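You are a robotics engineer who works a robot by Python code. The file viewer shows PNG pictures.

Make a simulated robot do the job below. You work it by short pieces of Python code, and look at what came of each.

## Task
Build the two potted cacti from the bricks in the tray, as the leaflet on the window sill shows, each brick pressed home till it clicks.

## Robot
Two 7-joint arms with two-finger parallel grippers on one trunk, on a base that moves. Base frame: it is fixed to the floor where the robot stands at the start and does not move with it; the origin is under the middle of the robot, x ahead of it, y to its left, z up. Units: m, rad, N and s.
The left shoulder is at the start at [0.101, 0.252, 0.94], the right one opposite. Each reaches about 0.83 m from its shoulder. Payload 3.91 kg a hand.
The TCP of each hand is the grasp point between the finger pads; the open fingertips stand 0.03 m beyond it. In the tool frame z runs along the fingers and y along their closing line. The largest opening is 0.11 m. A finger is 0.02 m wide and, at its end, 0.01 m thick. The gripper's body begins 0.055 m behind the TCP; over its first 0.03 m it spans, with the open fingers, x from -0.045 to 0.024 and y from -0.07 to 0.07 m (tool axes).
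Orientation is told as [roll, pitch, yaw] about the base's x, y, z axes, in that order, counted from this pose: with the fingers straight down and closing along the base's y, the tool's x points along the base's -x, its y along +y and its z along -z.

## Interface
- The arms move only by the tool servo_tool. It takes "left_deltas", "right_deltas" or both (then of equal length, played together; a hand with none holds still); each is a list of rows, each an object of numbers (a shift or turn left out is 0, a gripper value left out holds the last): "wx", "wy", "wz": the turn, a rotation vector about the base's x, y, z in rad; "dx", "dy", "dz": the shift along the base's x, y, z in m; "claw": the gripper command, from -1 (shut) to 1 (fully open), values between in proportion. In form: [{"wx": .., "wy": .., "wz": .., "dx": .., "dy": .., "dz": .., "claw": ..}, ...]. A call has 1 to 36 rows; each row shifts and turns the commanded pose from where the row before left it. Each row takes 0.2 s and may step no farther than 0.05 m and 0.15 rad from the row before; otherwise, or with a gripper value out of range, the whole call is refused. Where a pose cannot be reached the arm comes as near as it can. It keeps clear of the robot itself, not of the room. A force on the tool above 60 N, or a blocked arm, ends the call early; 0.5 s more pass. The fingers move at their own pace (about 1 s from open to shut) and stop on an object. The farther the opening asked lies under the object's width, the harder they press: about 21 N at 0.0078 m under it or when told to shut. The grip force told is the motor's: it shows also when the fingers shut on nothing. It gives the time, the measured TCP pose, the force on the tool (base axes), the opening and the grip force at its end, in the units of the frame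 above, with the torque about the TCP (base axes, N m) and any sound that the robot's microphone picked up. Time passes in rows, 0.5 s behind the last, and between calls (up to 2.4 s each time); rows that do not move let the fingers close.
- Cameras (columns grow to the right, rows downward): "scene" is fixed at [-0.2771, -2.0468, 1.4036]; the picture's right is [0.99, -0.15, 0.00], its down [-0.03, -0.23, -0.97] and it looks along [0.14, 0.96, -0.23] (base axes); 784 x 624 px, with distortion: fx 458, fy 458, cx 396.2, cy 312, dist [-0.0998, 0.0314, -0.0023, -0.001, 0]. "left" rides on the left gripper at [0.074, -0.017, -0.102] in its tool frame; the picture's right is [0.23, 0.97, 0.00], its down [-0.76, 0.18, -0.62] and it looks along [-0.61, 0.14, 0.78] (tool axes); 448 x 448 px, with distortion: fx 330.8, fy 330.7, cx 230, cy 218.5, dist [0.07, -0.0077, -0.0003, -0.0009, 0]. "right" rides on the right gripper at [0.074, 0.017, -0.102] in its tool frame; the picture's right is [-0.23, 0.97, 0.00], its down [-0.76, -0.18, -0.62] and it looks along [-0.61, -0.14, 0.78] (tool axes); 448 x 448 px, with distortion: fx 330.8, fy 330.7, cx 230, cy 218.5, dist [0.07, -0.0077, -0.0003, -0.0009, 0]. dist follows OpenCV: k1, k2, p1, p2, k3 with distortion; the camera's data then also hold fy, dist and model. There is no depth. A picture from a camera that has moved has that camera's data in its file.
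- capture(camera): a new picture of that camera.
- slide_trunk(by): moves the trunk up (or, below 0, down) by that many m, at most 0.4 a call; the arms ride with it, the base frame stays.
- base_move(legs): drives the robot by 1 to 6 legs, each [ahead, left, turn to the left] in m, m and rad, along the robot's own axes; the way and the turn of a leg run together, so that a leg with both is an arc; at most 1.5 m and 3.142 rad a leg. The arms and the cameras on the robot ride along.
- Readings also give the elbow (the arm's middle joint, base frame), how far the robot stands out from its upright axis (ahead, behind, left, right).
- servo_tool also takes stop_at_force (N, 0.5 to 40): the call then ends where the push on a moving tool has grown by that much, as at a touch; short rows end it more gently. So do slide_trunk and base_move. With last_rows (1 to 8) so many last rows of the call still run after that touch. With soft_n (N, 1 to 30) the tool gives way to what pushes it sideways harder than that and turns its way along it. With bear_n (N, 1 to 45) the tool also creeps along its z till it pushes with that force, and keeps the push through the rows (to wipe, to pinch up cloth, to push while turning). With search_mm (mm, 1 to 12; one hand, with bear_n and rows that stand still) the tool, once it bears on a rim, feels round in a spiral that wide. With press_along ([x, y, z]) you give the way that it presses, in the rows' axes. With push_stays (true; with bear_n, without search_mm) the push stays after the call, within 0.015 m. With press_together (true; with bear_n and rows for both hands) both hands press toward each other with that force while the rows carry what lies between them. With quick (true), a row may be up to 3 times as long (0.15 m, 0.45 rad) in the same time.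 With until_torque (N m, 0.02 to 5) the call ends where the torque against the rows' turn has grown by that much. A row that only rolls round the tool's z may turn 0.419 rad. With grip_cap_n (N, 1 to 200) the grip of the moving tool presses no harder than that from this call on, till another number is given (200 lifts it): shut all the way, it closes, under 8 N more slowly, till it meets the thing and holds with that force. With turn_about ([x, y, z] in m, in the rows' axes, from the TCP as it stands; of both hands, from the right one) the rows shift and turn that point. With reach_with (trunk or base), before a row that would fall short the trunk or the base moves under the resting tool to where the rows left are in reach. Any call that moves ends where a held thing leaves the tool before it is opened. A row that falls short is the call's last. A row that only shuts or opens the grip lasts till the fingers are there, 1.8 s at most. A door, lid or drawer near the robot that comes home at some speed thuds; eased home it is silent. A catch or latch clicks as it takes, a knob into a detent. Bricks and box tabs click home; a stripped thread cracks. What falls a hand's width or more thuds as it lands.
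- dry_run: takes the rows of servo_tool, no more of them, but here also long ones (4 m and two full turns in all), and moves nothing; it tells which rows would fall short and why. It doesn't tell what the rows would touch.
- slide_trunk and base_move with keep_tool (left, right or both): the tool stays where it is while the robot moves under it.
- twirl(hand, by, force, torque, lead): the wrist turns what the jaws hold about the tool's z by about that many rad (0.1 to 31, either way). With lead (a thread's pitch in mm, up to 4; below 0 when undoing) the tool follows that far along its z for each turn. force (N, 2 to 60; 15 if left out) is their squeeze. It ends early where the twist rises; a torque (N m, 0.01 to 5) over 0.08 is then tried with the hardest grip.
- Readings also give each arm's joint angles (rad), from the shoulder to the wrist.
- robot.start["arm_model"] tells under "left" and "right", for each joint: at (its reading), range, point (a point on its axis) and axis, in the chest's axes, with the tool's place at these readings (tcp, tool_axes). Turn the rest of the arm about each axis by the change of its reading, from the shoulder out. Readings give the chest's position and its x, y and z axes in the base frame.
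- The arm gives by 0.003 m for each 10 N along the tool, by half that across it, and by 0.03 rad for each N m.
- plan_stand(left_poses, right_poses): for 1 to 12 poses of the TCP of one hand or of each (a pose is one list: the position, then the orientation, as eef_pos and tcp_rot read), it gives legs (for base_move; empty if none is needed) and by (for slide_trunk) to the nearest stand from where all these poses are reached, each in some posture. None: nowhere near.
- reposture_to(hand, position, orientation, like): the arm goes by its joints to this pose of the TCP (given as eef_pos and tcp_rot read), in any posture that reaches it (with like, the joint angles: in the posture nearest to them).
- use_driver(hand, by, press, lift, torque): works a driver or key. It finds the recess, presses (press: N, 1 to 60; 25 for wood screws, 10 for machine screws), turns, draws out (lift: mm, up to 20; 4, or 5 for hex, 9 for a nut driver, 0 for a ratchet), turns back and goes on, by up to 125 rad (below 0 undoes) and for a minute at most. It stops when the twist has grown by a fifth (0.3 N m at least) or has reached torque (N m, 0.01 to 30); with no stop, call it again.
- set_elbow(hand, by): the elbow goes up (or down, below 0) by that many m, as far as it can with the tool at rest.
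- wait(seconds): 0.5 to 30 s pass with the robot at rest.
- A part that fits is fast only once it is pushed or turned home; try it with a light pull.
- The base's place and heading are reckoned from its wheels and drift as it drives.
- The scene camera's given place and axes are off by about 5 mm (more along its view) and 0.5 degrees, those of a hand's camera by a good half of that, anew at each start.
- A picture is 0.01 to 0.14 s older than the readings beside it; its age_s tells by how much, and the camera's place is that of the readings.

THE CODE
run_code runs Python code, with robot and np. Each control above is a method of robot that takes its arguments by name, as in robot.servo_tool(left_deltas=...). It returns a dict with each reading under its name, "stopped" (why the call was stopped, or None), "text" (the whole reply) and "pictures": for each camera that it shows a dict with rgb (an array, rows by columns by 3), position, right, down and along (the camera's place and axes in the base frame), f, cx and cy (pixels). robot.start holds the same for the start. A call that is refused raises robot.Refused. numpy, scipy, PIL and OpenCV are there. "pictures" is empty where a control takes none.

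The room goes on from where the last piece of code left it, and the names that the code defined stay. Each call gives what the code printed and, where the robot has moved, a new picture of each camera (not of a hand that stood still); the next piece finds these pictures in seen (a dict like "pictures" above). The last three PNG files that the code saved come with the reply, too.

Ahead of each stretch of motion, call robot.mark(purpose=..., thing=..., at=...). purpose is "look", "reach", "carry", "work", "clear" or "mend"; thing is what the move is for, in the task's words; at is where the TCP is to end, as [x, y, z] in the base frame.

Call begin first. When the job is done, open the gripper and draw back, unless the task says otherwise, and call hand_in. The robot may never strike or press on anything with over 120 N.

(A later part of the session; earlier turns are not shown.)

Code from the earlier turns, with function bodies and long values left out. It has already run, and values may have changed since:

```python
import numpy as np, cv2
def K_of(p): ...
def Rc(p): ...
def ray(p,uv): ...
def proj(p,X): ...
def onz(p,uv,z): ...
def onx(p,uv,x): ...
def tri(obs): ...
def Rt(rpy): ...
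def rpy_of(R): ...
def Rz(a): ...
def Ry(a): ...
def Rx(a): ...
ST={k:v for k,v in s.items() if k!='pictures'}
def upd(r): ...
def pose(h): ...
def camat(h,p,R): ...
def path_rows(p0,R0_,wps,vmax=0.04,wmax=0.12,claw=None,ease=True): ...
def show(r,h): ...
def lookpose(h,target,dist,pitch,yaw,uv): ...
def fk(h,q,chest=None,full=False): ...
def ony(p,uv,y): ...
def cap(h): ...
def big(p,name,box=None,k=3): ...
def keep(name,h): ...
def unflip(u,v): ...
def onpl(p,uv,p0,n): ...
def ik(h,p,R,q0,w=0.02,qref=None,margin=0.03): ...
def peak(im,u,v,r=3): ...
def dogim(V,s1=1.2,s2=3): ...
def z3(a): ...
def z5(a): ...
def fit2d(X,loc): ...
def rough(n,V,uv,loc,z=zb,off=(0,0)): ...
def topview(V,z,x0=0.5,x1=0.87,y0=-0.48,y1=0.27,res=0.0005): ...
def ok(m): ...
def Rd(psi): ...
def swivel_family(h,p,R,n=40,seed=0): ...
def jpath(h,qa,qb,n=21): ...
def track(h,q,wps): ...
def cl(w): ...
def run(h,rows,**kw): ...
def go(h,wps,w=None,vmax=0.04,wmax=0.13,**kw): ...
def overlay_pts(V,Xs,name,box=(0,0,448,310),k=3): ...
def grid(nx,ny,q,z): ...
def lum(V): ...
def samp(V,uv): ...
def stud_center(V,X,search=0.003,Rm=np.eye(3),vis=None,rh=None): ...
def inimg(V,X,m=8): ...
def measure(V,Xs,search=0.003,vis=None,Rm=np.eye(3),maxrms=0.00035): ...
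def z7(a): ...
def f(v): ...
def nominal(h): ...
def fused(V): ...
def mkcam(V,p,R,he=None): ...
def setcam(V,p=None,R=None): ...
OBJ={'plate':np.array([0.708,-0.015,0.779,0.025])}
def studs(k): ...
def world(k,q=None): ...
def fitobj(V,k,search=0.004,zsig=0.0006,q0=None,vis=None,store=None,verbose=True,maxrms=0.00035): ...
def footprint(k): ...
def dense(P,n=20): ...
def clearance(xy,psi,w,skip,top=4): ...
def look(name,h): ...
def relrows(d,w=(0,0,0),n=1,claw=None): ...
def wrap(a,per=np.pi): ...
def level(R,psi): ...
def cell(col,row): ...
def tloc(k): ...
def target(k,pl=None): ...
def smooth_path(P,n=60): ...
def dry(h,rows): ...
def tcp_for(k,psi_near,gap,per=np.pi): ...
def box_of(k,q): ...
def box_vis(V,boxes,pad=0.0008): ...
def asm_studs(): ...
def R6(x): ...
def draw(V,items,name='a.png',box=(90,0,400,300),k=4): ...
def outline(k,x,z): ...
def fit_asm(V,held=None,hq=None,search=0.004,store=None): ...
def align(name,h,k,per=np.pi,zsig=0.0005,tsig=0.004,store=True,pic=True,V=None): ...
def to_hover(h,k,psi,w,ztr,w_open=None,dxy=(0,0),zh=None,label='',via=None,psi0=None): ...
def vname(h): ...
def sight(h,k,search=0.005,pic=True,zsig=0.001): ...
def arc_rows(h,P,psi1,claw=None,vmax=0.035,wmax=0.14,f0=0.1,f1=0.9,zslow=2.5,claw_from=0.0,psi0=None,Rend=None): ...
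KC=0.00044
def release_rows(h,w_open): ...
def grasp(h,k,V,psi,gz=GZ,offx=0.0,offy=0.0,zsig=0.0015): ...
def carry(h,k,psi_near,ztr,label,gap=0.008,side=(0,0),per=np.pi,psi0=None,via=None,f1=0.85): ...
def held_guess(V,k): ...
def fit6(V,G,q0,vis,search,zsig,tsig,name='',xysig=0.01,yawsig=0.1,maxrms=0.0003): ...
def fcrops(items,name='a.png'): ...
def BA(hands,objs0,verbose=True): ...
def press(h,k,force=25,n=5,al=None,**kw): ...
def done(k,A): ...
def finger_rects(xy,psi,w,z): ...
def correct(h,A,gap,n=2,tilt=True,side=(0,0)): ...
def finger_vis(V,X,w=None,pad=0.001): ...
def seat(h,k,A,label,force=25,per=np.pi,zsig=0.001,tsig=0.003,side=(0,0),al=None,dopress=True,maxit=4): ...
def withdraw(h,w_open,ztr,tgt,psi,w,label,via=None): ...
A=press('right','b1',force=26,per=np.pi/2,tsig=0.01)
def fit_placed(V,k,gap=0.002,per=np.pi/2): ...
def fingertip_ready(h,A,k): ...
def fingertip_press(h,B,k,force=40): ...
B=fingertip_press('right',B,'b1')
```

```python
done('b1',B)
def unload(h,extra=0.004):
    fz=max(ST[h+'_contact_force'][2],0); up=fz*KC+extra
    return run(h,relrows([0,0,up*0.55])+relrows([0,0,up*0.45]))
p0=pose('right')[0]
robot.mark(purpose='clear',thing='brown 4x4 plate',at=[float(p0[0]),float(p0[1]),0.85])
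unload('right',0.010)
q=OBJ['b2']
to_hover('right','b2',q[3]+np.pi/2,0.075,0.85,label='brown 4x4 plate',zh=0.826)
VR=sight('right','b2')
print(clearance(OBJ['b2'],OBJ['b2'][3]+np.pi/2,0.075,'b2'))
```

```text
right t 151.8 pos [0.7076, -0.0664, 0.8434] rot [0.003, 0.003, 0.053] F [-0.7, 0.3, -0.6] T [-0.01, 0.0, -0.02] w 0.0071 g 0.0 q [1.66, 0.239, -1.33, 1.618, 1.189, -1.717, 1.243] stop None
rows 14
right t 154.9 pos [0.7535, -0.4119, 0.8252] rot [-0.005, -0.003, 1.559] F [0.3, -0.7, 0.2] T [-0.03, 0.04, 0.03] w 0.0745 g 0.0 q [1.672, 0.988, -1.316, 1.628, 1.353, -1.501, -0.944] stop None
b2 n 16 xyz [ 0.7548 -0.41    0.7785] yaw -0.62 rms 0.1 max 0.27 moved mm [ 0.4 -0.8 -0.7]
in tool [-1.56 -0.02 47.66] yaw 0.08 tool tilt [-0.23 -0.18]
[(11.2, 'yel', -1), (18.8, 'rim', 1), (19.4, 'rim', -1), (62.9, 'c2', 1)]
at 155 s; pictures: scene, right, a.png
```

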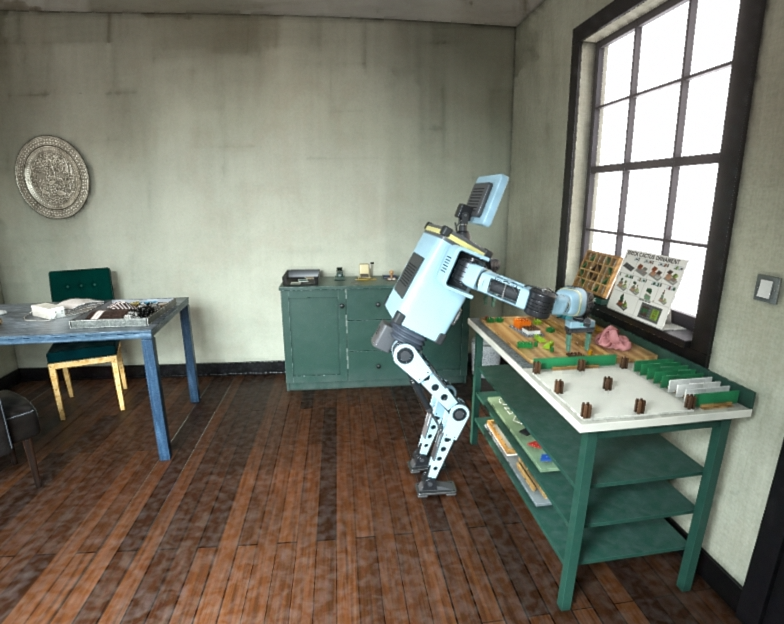

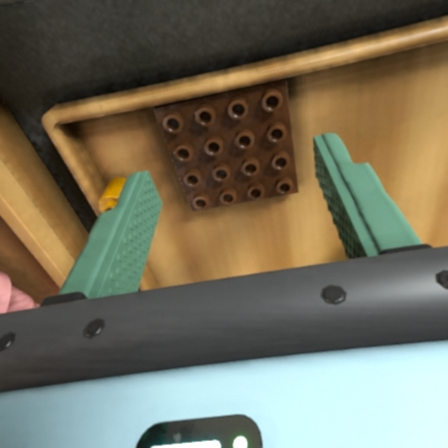

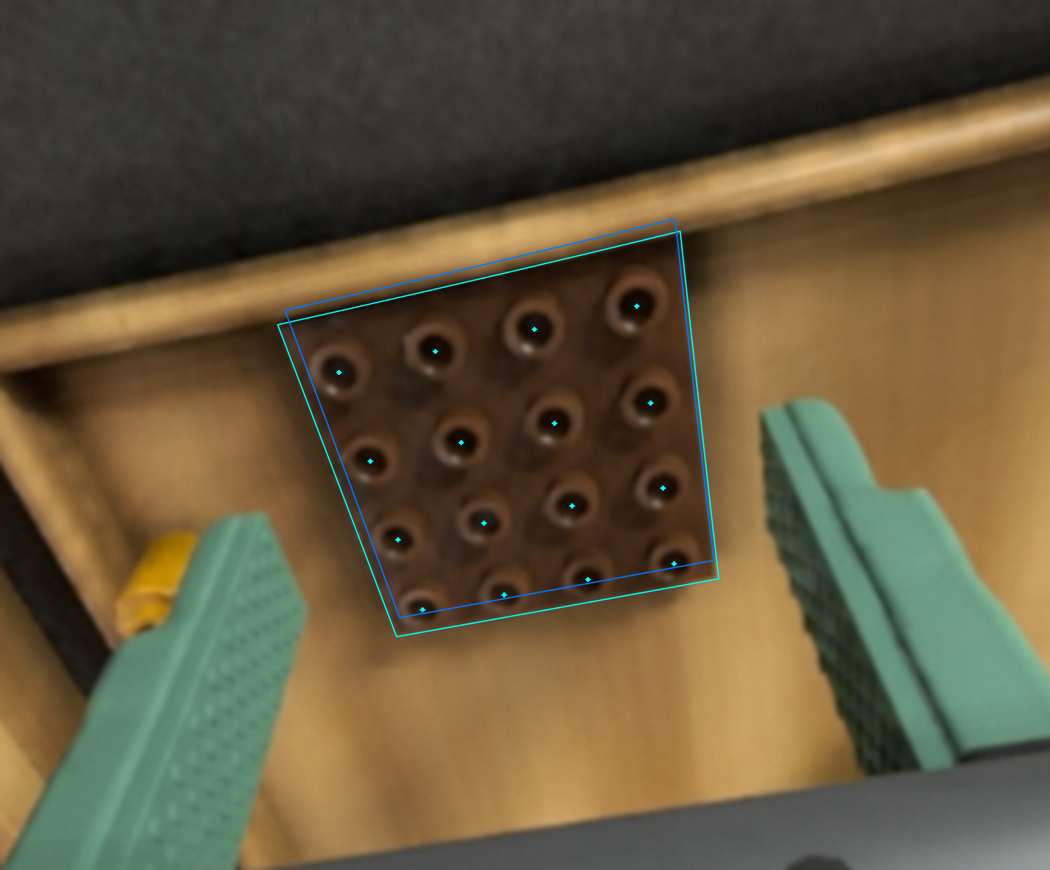

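```python
def carry(h,k,psi_near,ztr,label,gap=0.008,side=(0,0),per=np.pi,psi0=None,via=None,lift_xy=(0,0)):
    pt,psi=tcp_for(k,psi_near,gap,per); pt=pt+np.r_[side,0]; p0=pose(h)[0]
    P=[[p0[0]+lift_xy[0],p0[1]+lift_xy[1],max(ztr,p0[2]+0.03)]]+(via or [])+[[pt[0],pt[1],max(ztr,pt[2]+0.012)],pt]
    Pa=np.array([p0]+P); L=np.linalg.norm(np.diff(Pa,axis=0)*[1,1,2.5],axis=1)
    f0=min(0.028*2.5/L.sum(),0.5); f1=1-0.8*L[-1]/L.sum()
    rows=arc_rows(h,P,psi,f0=f0,f1=f1,psi0=psi0); print('rows',len(rows),'to',pt,round(np.degrees(psi),1))
    assert dry(h,rows)
    robot.mark(purpose='carry',thing=label,at=[float(v) for v in tcp_for(k,psi_near,0,per)[0]])
    return run(h,rows)
def seat(h,k,A,label,force=25,per=np.pi,zsig=0.001,tsig=0.003,side=(0,0),al=None,dopress=True,maxit=4,tol=0.00055,bias=(0,0),n=5):
    al=al or (lambda pic=False:align(vname(h),h,k,per=per,zsig=zsig,tsig=tsig,store=False,pic=pic))
    home=A['V']['tcp'][0]-A['d']
    robot.mark(purpose='work',thing=label+', pressed home',at=[float(v) for v in home])
    def good(A):
        d=A['d']; e=np.linalg.norm(d[:2]-bias); return (d[2]<3.2e-3 and e<0.0008) or (e<tol and d[2]<0.0053)
    for it in range(maxit):
        if good(A): break
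        d=A['d']; F=ST[h+'_contact_force'][2]; lat=np.r_[-d[:2]+bias,0]
        if d[2]>0.0056:
            lat[:2]+=side; w=np.array([0,0,-A['dyaw']]); dz=0.0041-d[2]
            rows=relrows(lat*0.6+[0,0,dz*0.35],w*0.6)+relrows(lat*0.4+[0,0,dz*0.35],w*0.4)+relrows([0,0,dz*0.2])+relrows([0,0,dz*0.1])
        else:
            w=np.array([0,0,-A['dyaw']*0.6*(abs(A['dyaw'])>0.004)]); dz=(0.0038-d[2]) if F<1.5 else (F-1.0)*KC
            lat*=0.85; rows=relrows(lat*0.5+[0,0,max(dz,0)+min(dz,0)*0.5],w)+relrows(lat*0.5+[0,0,min(dz,0)*0.5])
        print('step mm',np.round((lat+[0,0,dz])*1e3,2))
        r=run(h,rows); A=al()
        if r[h+'_contact_force'][2]>10: print('HARD TOUCH'); return A
    if not good(A) or not dopress: print('not pressed'); return A
    r=run(h,[dict(dz=0.0)]*n,bear_n=force,press_along=[0,0,-1])
    A=al(True); A['click']='click' in r['text']
    return A
VR=grasp('right','b2',VR,OBJ['b2'][3]+np.pi/2,gz=0.0207)
if VR is not None:
    carry('right','b2',1.6,0.868,'brown 4x4 plate',gap=0.0085,per=np.pi/2,lift_xy=(0,0.006))
    A=align(vname('right'),'right','b2',per=np.pi/2,zsig=0.001,tsig=0.006,store=False)
```

```text
step [  0.2   1.7 -27. ] [-0.18  0.23  0.08]
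right t 156.3 pos [0.7534, -0.4074, 0.7994] rot [0.002, 0.006, 1.555] F [-0.4, 0.3, 1.5] T [0.04, 0.08, -0.06] w 0.0749 g 1.3 q [1.63, 0.963, -1.33, 1.602, 1.316, -1.457, -0.939] stop None
right t 157.4 pos [0.7536, -0.4077, 0.7995] rot [0.002, 0.006, 1.555] F [-0.7, 0.4, 0.1] T [0.0, 0.02, 0.0] w 0.0629 g 21.0 q [1.63, 0.963, -1.33, 1.6, 1.316, -1.457, -0.941] stop None
b2 n 16 xyz [ 0.7531 -0.4089  0.7795] yaw -0.67 rms 0.14 max 0.5 moved mm [-0.3 -1.5  0.7]
in hand [ 1.53  0.26 20.05] 0.11
rows 20 to [0.7026 0.0309 0.8526] 93.1
right t 161.7 pos [0.7038, 0.0307, 0.8523] rot [-0.004, -0.002, 1.63] F [0.2, 0.8, -0.1] T [0.02, 0.03, 0.01] w 0.0629 g 20.6 q [1.777, -0.028, -1.429, 1.374, 1.251, -1.653, -0.265] stop None
b2 n 16 xyz [0.7044 0.0291 0.8324] yaw 3.49 tilt [ 0.48 -0.26] rms 0.14 max 0.35 d mm [ 0.1  0.  -0.1]
asm n 13 xyz [ 0.7053 -0.02    0.78  ] yaw 3.3 tilt [-0.16 -0.11] rms 0.32 max 0.75 d mm [ 0.2 -1.4  0.8]
OFFSET mm [2.11 1.03 7.73] yaw deg 0.2 tilt deg [ 0.63 -0.15]
in tool [ 1.49  0.21 20.15] tool tilt [-0.24 -0.04]
at 162 s; pictures: scene, right, a.png
```

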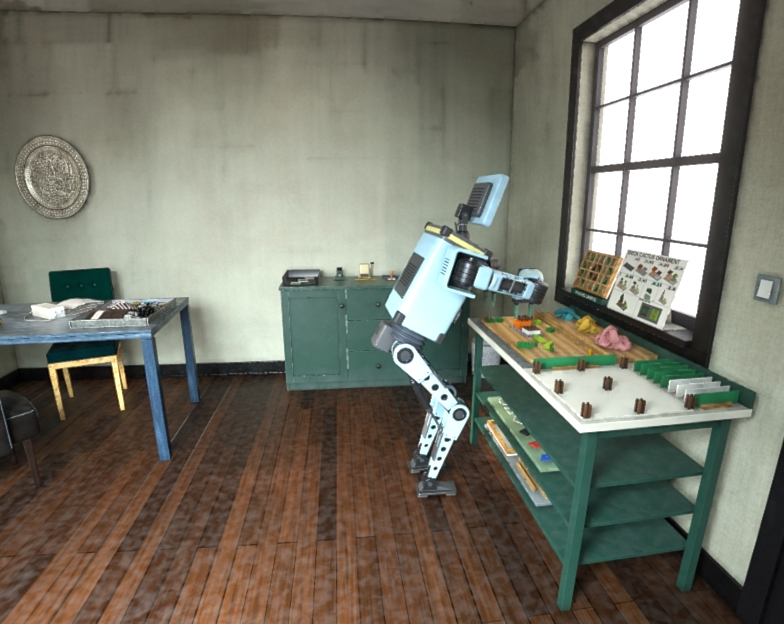

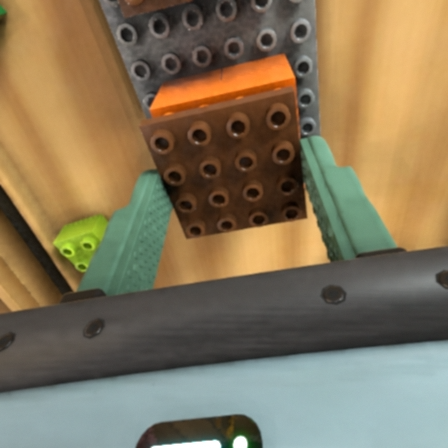

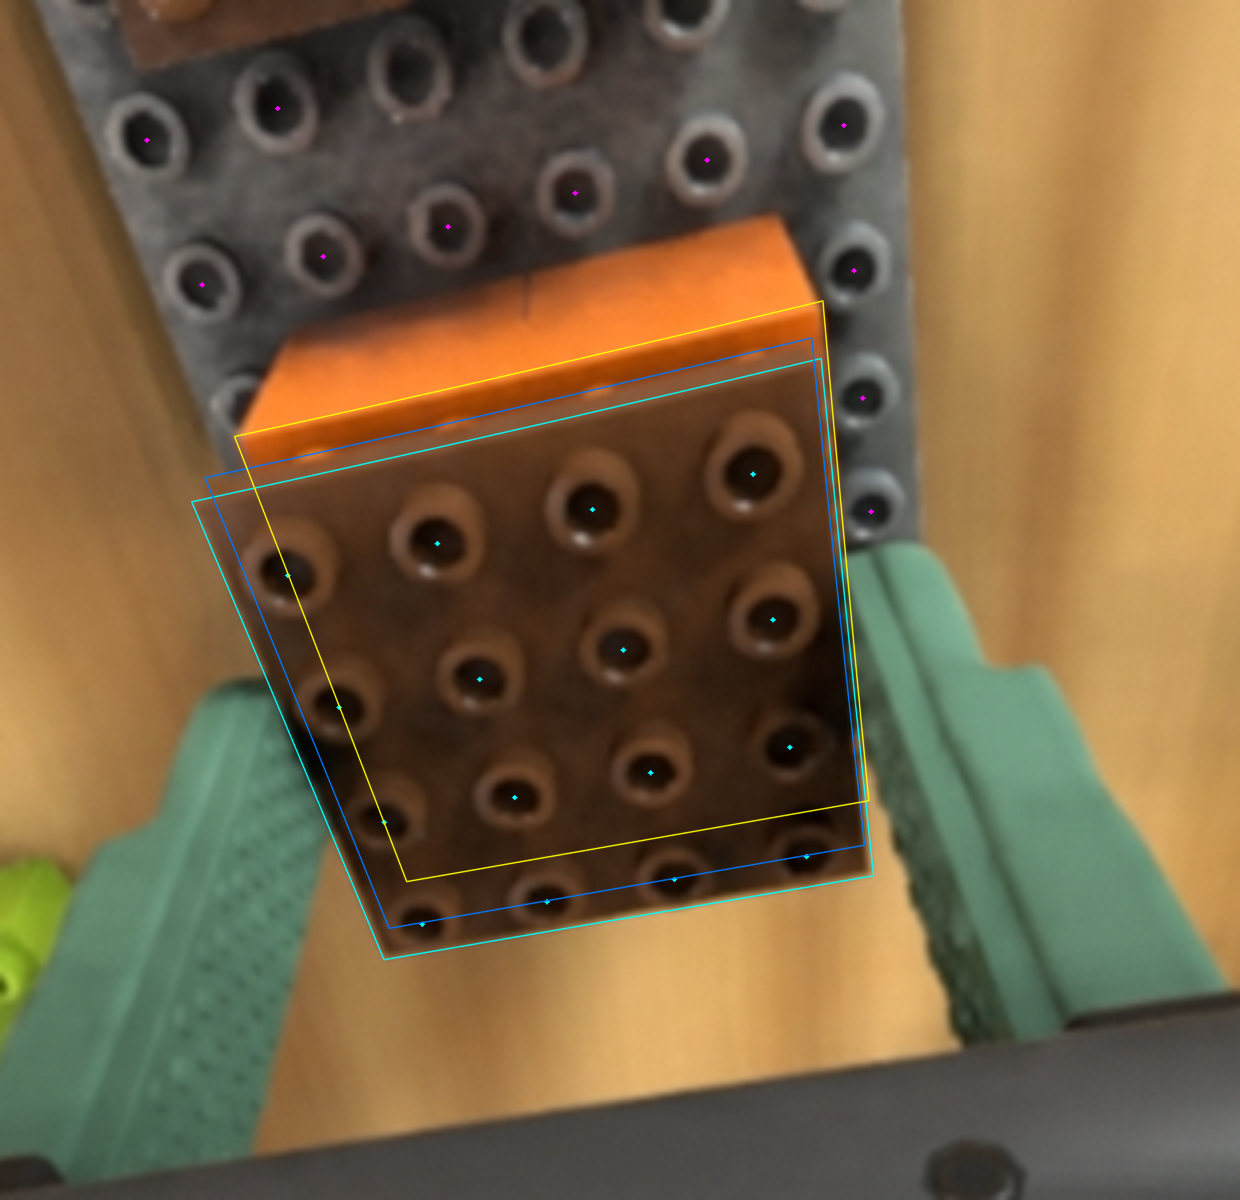

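```python
A=seat('right','b2',A,'brown 4x4 plate',per=np.pi/2,tsig=0.006,force=12,n=3)
```

```text
step mm [-2.05 -1.15 -3.63]
right t 162.6 pos [0.7025, 0.0303, 0.8481] rot [-0.004, -0.002, 1.63] F [0.4, 0.2, 0.8] T [-0.01, 0.01, 0.0] w 0.0629 g 20.7 q [1.772, -0.023, -1.431, 1.384, 1.248, -1.651, -0.26] stop None
b2 n 16 xyz [0.7025 0.0285 0.8289] yaw 3.44 tilt [ 0.52 -0.21] rms 0.12 max 0.29 d mm [ 0.   0.  -0.1]
asm n 12 xyz [ 0.7049 -0.0191  0.7787] yaw 3.3 tilt [-0.06  0.01] rms 0.31 max 0.55 d mm [-0.3 -0.5 -0.5]
OFFSET mm [ 0.4  -0.23  5.44] yaw deg 0.14 tilt deg [ 0.58 -0.22]
in tool [ 1.5   0.21 20.13] tool tilt [-0.2 -0.1]
step mm [-0.35  0.17 -1.64]
right t 163.2 pos [0.7013, 0.0296, 0.8487] rot [-0.005, -0.002, 1.63] F [1.1, 0.1, 1.0] T [-0.05, -0.04, 0.01] w 0.0629 g 21.2 q [1.768, -0.023, -1.433, 1.388, 1.244, -1.649, -0.257] stop None
b2 n 16 xyz [0.7015 0.0278 0.8284] yaw 3.46 tilt [ 0.48 -0.28] rms 0.13 max 0.26 d mm [ 0.1  0.  -0.1]
asm n 12 xyz [ 0.7051 -0.0202  0.7798] yaw 3.32 tilt [-0.06  0.02] rms 0.33 max 0.83 d mm [ 0.  -1.6  0.6]
OFFSET mm [-0.79  0.22  3.87] yaw deg 0.14 tilt deg [ 0.54 -0.31]
in tool [ 1.5   0.21 20.15] tool tilt [-0.25 -0.09]
step mm [ 0.68 -0.15 -0.07]
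right t 163.9 pos [0.7028, 0.03, 0.8487] rot [-0.003, -0.001, 1.63] F [-0.6, -1.1, -0.6] T [-0.04, 0.05, 0.01] w 0.0629 g 20.9 q [1.768, -0.024, -1.433, 1.384, 1.246, -1.649, -0.26] stop None
b2 n 16 xyz [0.703  0.0282 0.8281] yaw 3.48 tilt [ 0.43 -0.22] rms 0.14 max 0.34 d mm [ 0.1  0.  -0.1]
asm n 12 xyz [ 0.7058 -0.02    0.7795] yaw 3.43 tilt [-0.09 -0.01] rms 0.28 max 0.42 d mm [ 0.7 -1.4  0.3]
OFFSET mm [0.13 0.3  3.8 ] yaw deg 0.05 tilt deg [ 0.52 -0.21]
in tool [ 1.49  0.21 20.16] tool tilt [-0.19 -0.03]
right t 164.7 pos [0.7024, 0.0306, 0.8476] rot [-0.005, -0.001, 1.628] F [0.3, -1.8, 13.8] T [-0.11, 0.04, -0.05] w 0.0629 g 21.1 q [1.766, -0.024, -1.433, 1.381, 1.243, -1.649, -0.26] stop None
b2 n 16 xyz [0.7025 0.0289 0.8272] yaw 3.33 tilt [ 0.45 -0.26] rms 0.15 max 0.34 d mm [ 0.1  0.1 -0.1]
asm n 12 xyz [ 0.7053 -0.0192  0.7795] yaw 3.6 tilt [-0.12  0.  ] rms 0.3 max 0.58 d mm [ 0.2 -0.6  0.3]
OFFSET mm [0.25 0.15 2.94] yaw deg -0.27 tilt deg [ 0.57 -0.26]
in tool [ 1.48  0.2  20.17] tool tilt [-0.25 -0.05]
at 165 s; pictures: scene, right, a.png
```

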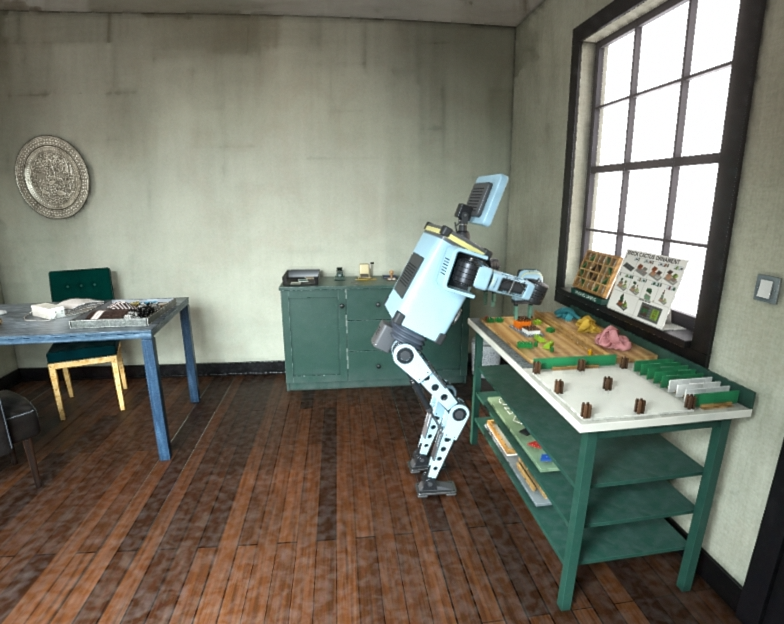

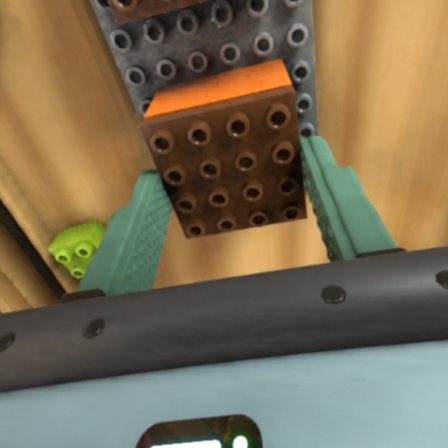

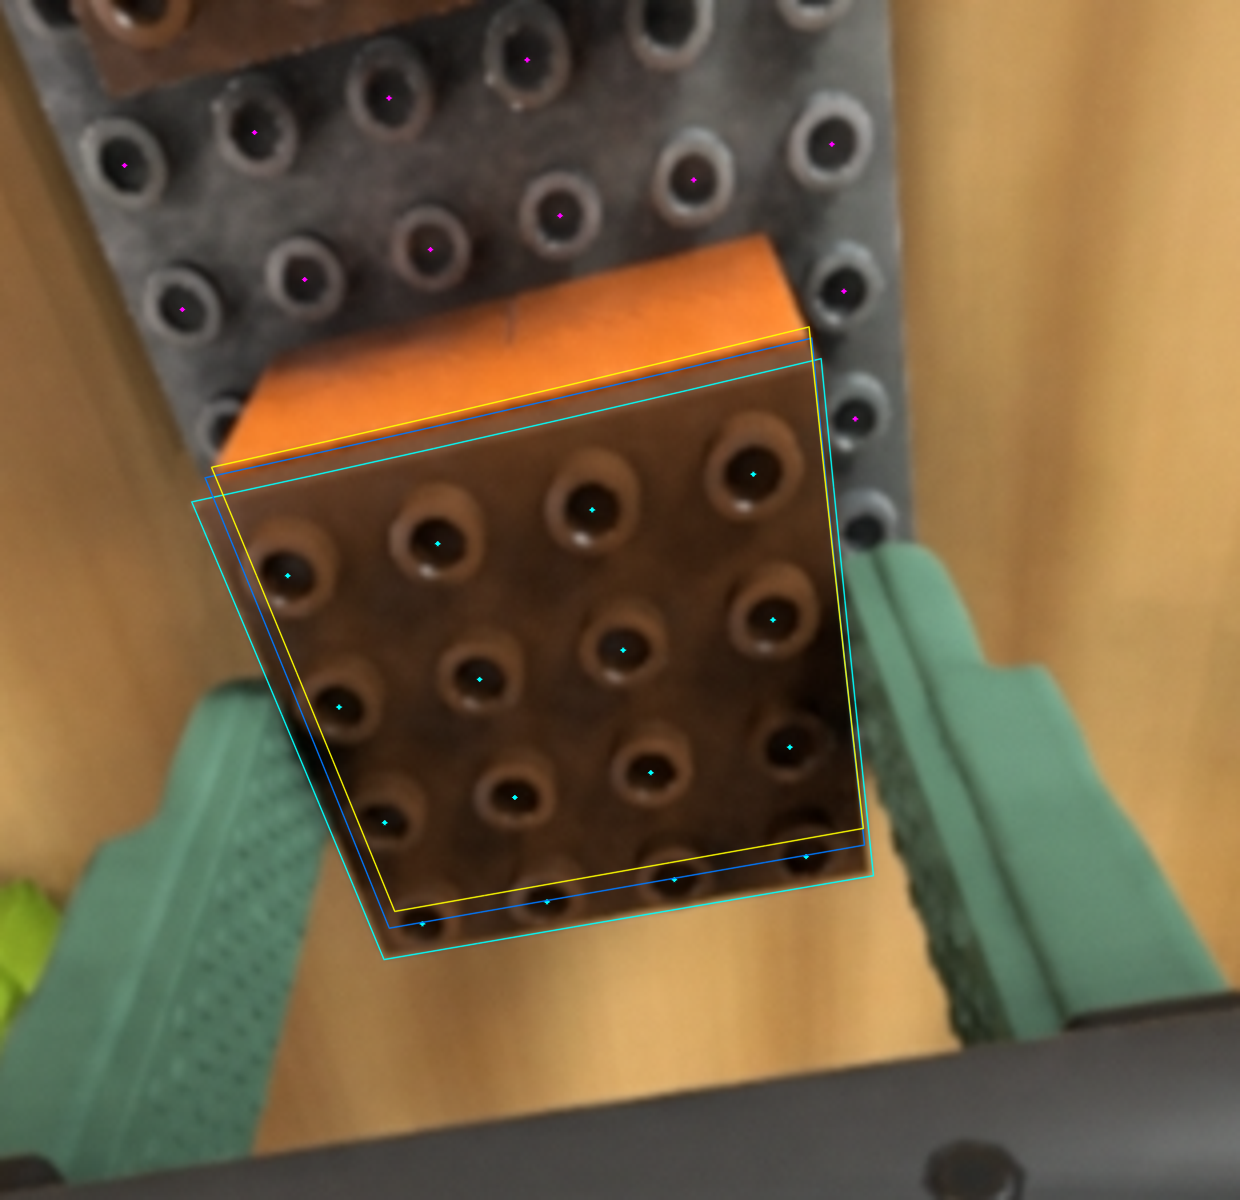

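```python
fingertip_ready('right',A,'b2')
B=fit_placed(look(vname('right'),'right'),'b2',0.003)
if np.linalg.norm(B['d'][:2])<0.0007: B=fingertip_press('right',B,'b2')
```

```text
right t 167.2 pos [0.7002, 0.0284, 0.8617] rot [-0.005, -0.001, 1.63] F [0.9, -0.1, 0.9] T [0.02, -0.01, 0.04] w 0.0067 g 0.0 q [1.784, -0.017, -1.412, 1.405, 1.258, -1.676, -0.25] stop None
asm n 15 xyz [ 0.7048 -0.0191  0.7795] yaw 3.66 tilt [-0.1  -0.08] rms 0.23 max 0.47 d mm [-0.5  0.   0.3]
b2 n 7 xyz [0.7019 0.0287 0.8277] yaw 3.61 tilt [0.18 0.02] rms 0.09 max 0.14 d mm [ 0.2 -0.2  0.5]
OFFSET mm [ 0.16 -0.17  3.54] yaw -0.05 tilt [0.29 0.11]
in tool [ 0.18 -0.33 34.72]
right t 167.8 pos [0.7028, 0.0275, 0.8585] rot [-0.004, -0.001, 1.63] F [-0.4, 0.4, 0.8] T [0.01, 0.01, -0.02] w 0.0067 g 0.0 q [1.778, -0.017, -1.415, 1.4, 1.253, -1.67, -0.255] stop None
right t 169.2 pos [0.7019, 0.0284, 0.8551] rot [-0.01, -0.005, 1.629] F [-1.1, -3.7, 36.9] T [-0.23, 0.16, -0.07] w 0.0067 g 0.0 q [1.77, -0.019, -1.419, 1.391, 1.241, -1.662, -0.26] stop None
asm n 15 xyz [ 0.7054 -0.0196  0.7794] yaw 3.66 tilt [-0.16 -0.07] rms 0.27 max 0.49 d mm [ 0.1 -0.5  0.2]
b2 n 7 xyz [0.7023 0.0282 0.8245] yaw 3.54 tilt [-0.51 -0.33] rms 0.09 max 0.15 d mm [ 0.  -0.2 -0.6]
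OFFSET mm [ 0.01 -0.24  0.41] yaw -0.12 tilt [-0.34 -0.26]
in tool [ 0.21  0.33 30.3 ]
at 169 s; pictures: scene, right, a.png
```

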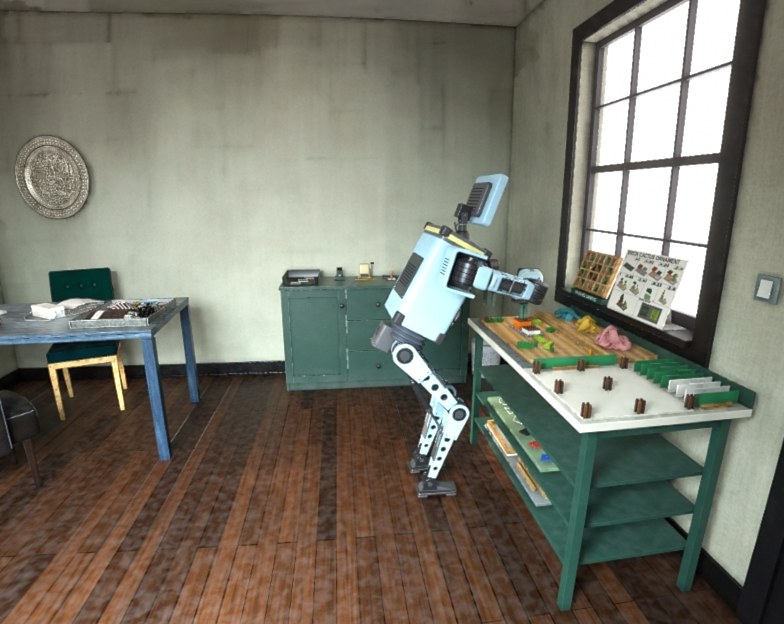

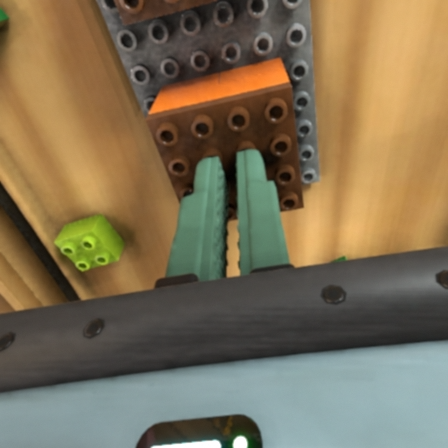

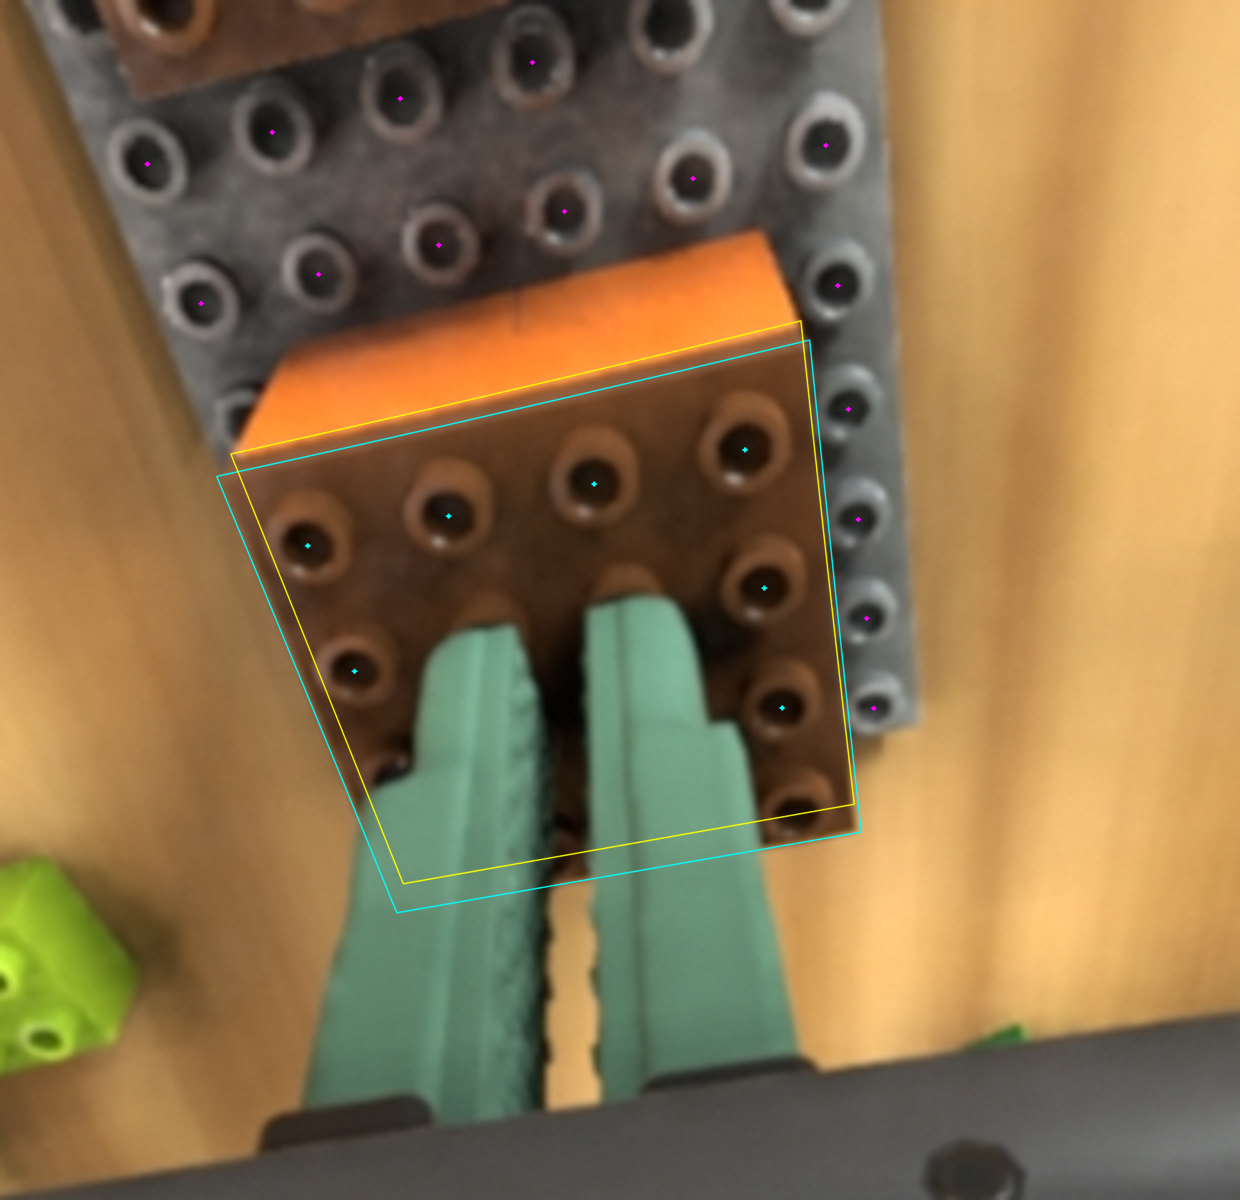

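```python
r=run('right',[dict(dz=0.0)]*6,bear_n=45,press_along=[0,0,-1])
B=fit_placed(look(vname('right'),'right'),'b2',0.0005)
```

```text
right t 170.8 pos [0.702, 0.0285, 0.8549] rot [-0.007, -0.005, 1.629] F [-1.5, -3.9, 44.4] T [-0.26, 0.31, -0.07] w 0.0067 g 0.1 q [1.768, -0.021, -1.417, 1.386, 1.243, -1.662, -0.264] stop None
  >> heard: click
asm n 15 xyz [ 0.705  -0.0199  0.78  ] yaw 3.67 tilt [-0.17 -0.05] rms 0.26 max 0.38 d mm [-0.3 -0.7  0.8]
b2 n 7 xyz [0.702  0.028  0.8248] yaw 3.58 tilt [-0.45  0.04] rms 0.11 max 0.17 d mm [ 0.1 -0.1 -0.4]
OFFSET mm [ 0.09 -0.15  0.11] yaw -0.09 tilt [-0.28  0.08]
in tool [ 0.19  0.32 30.3 ]
at 171 s; pictures: scene, a.png
```

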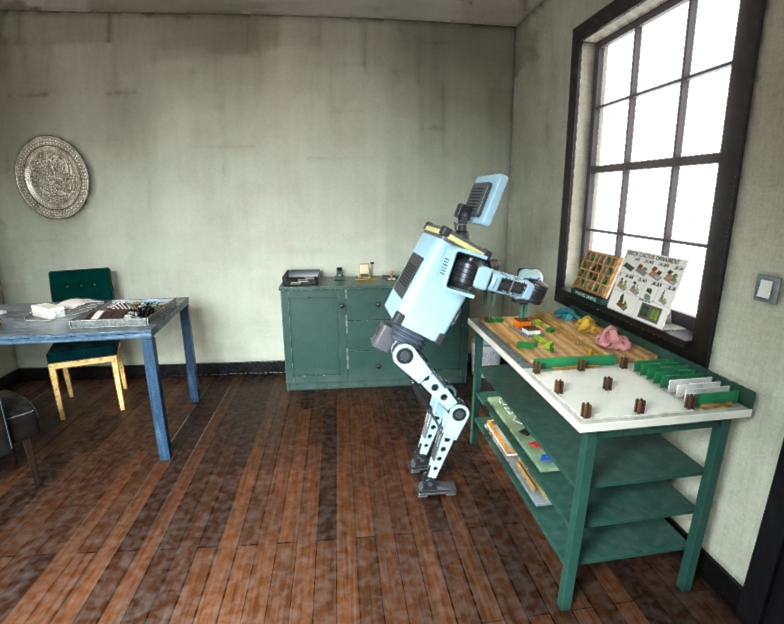

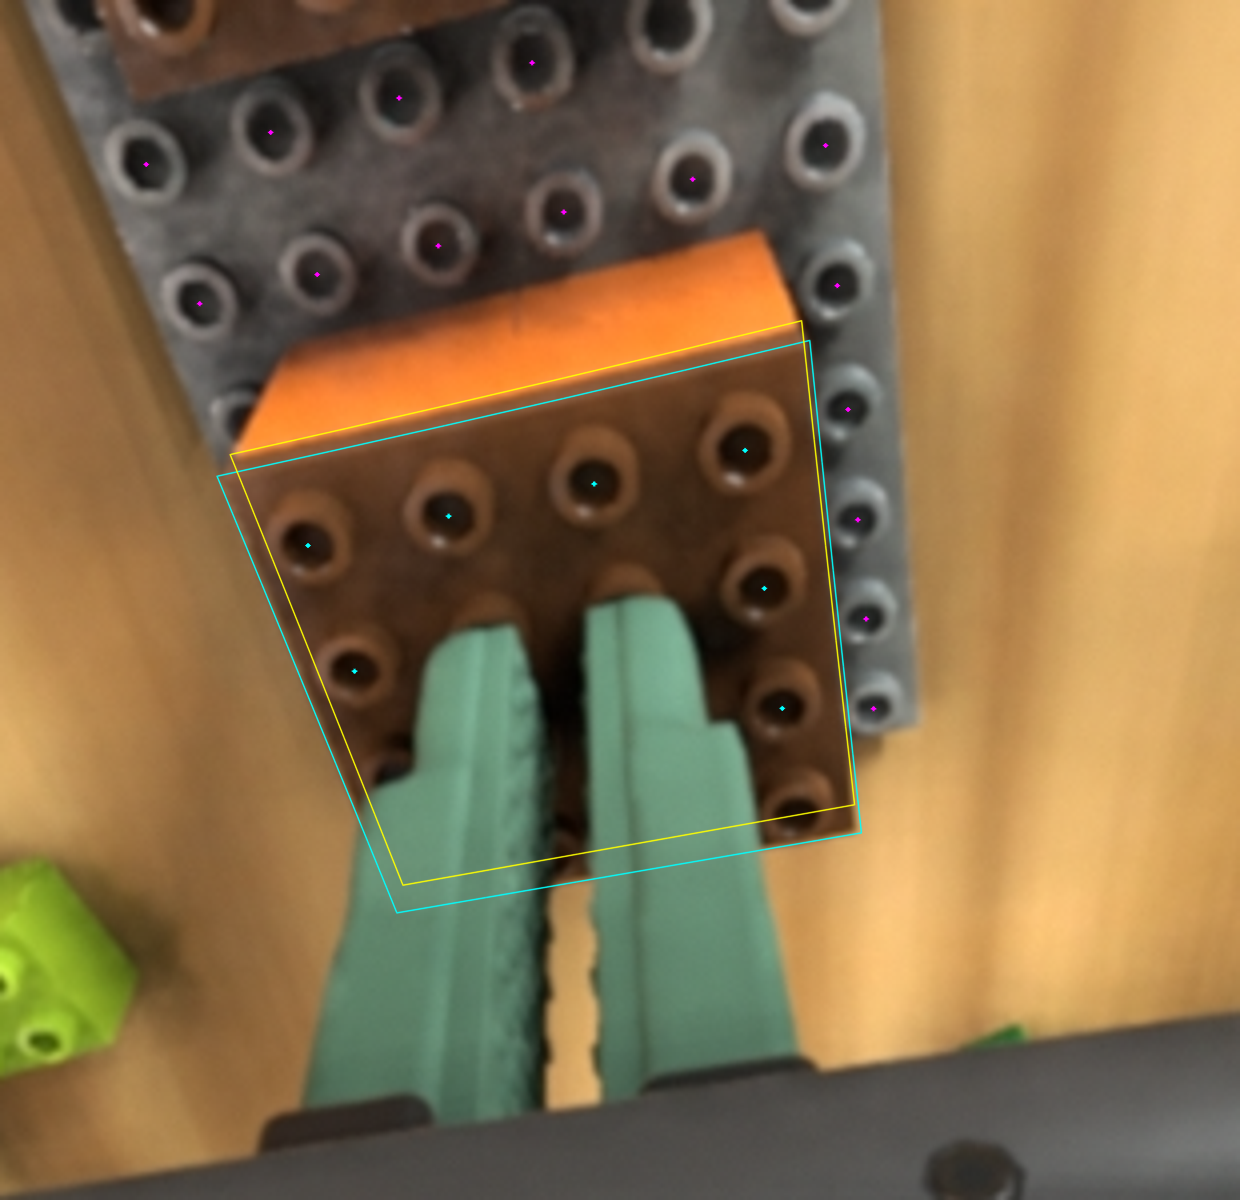

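```python
done('b2',B)
p0=pose('right')[0]
robot.mark(purpose='clear',thing='brown 4x4 plate',at=[float(p0[0]),float(p0[1]),0.868])
unload('right',0.012)
q=OBJ['l1']; psi=q[3]+1.5*np.pi; print(np.degrees(psi),clearance(q,psi,0.075,'l1'))
to_hover('right','l1',psi,0.075,0.868,label='lime slope brick',zh=0.830)
VR=sight('right','l1')
```

```text
right t 171.7 pos [0.7026, 0.0283, 0.8648] rot [-0.006, -0.001, 1.628] F [-0.6, -0.9, -0.3] T [-0.01, -0.01, 0.01] w 0.0067 g 0.0 q [1.782, -0.019, -1.401, 1.403, 1.251, -1.684, -0.255] stop None
135.15383395060599 [(19.4, 'c2', 1), (24.0, 'l2', -1), (29.9, 'c1', 1), (41.5, 'g4', 1)]
rows 10
right t 174.1 pos [0.6955, -0.2653, 0.8291] rot [0.004, -0.001, 2.361] F [0.2, -0.1, 0.8] T [-0.02, 0.01, 0.0] w 0.0756 g 0.0 q [1.712, 0.812, -1.414, 1.922, 1.307, -1.559, -1.271] stop None
l1 n 4 xyz [ 0.698 -0.266  0.792] yaw -134.78 rms 0.07 max 0.09 moved mm [ 0.1 -1.   0. ]
in tool [ 1.19 -1.69 37.9 ] yaw -0.03 tool tilt [ 0.31 -0.01]
at 174 s; pictures: scene, right, a.png
```

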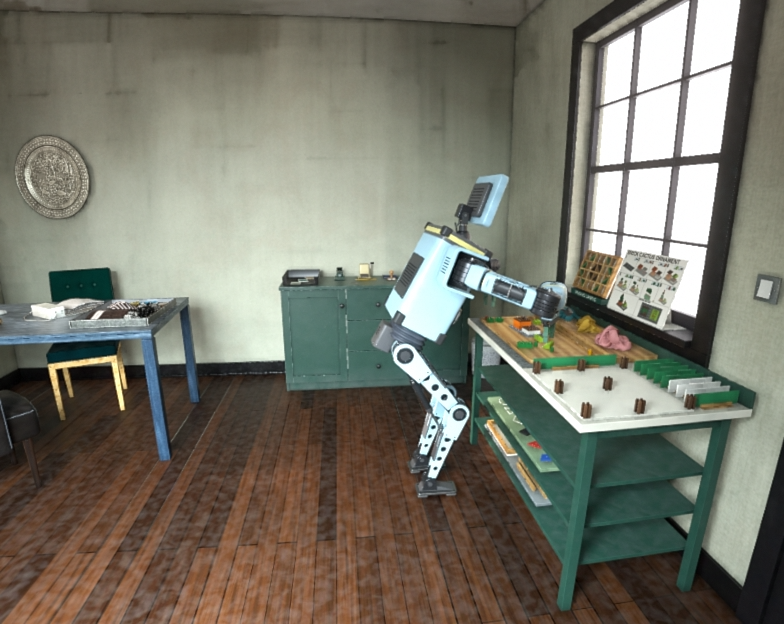

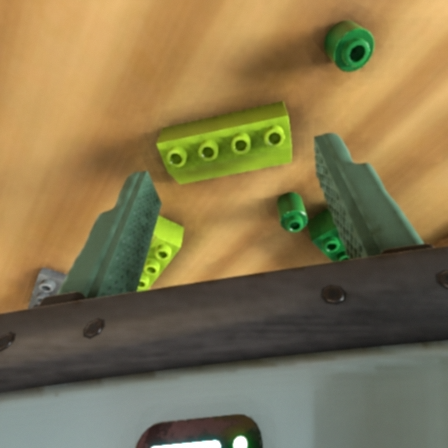

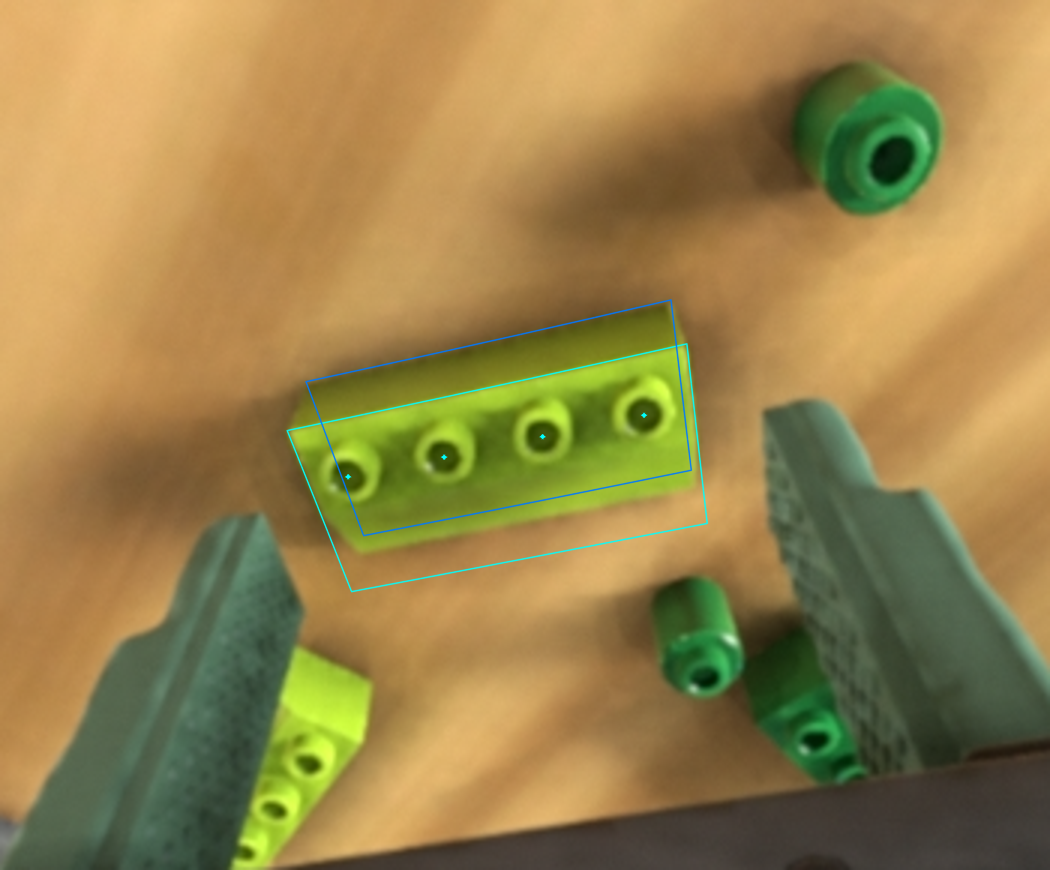

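```python
VR=grasp('right','l1',VR,OBJ['l1'][3]+1.5*np.pi,gz=0.0125,offx=-0.0012)
if VR is not None:
    carry('right','l1',1.63,0.86,'lime slope brick',gap=0.0085,per=2*np.pi)
    A=align(vname('right'),'right','l1',per=2*np.pi,zsig=0.001,tsig=0.003,store=False)
    x,_=fit6(A['V'],studs('b1'),target('b1',A['xa']),lambda x:box_vis(A['V'],[box_of('l1',A['xh'])+(0,)]),0.001,0.003,0.02,'b1')
```

```text
step [  2.7  -0.6 -25.4] [ 0.22 -0.23 -0.03]
right t 175.6 pos [0.6999, -0.2668, 0.8026] rot [0.006, 0.0, 2.359] F [-0.1, 0.4, -0.2] T [-0.02, 0.0, 0.0] w 0.0756 g 0.1 q [1.67, 0.799, -1.433, 1.883, 1.264, -1.515, -1.288] stop None
right t 176.7 pos [0.7, -0.2669, 0.8029] rot [0.0, -0.004, 2.36] F [0.0, 0.2, -0.7] T [0.0, -0.01, 0.04] w 0.0629 g 20.8 q [1.669, 0.803, -1.431, 1.885, 1.265, -1.511, -1.292] stop None
l1 n 4 xyz [ 0.6984 -0.2662  0.7915] yaw -134.59 rms 0.12 max 0.23 moved mm [-0.5  0.1  0.4]
in hand [-1.65  0.32 12.08] 0.19
rows 12 to [ 0.7074 -0.0535  0.8446] 93.5
right t 179.4 pos [0.7078, -0.0527, 0.8442] rot [0.0, -0.003, 1.634] F [-0.6, 0.1, -0.3] T [0.03, 0.01, -0.01] w 0.0629 g 20.4 q [1.735, 0.213, -1.4, 1.595, 1.246, -1.67, -0.298] stop None
l1 n 4 xyz [ 0.7083 -0.0514  0.8331] yaw -176.41 tilt [-0.    0.01] rms 0.07 max 0.11 d mm [-0.1 -0.3  0.2]
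asm n 16 xyz [ 0.7045 -0.0198  0.7792] yaw 3.72 tilt [-0.15  0.22] rms 0.1 max 0.19 d mm [-0.5  0.1 -0. ]
OFFSET mm [1.59 0.13 9.01] yaw deg -0.13 tilt deg [ 0.15 -0.21]
in tool [-1.31  0.41 11.93] tool tilt [ 0.05 -0.19]
b1 n 8 xyz [ 0.7078 -0.0676  0.8047] yaw 3.63 tilt [-0.37 -0.16] rms 0.1 max 0.19 d mm [ 0.1  0.1 -0.1]
at 179 s; pictures: scene, right, a.png
```

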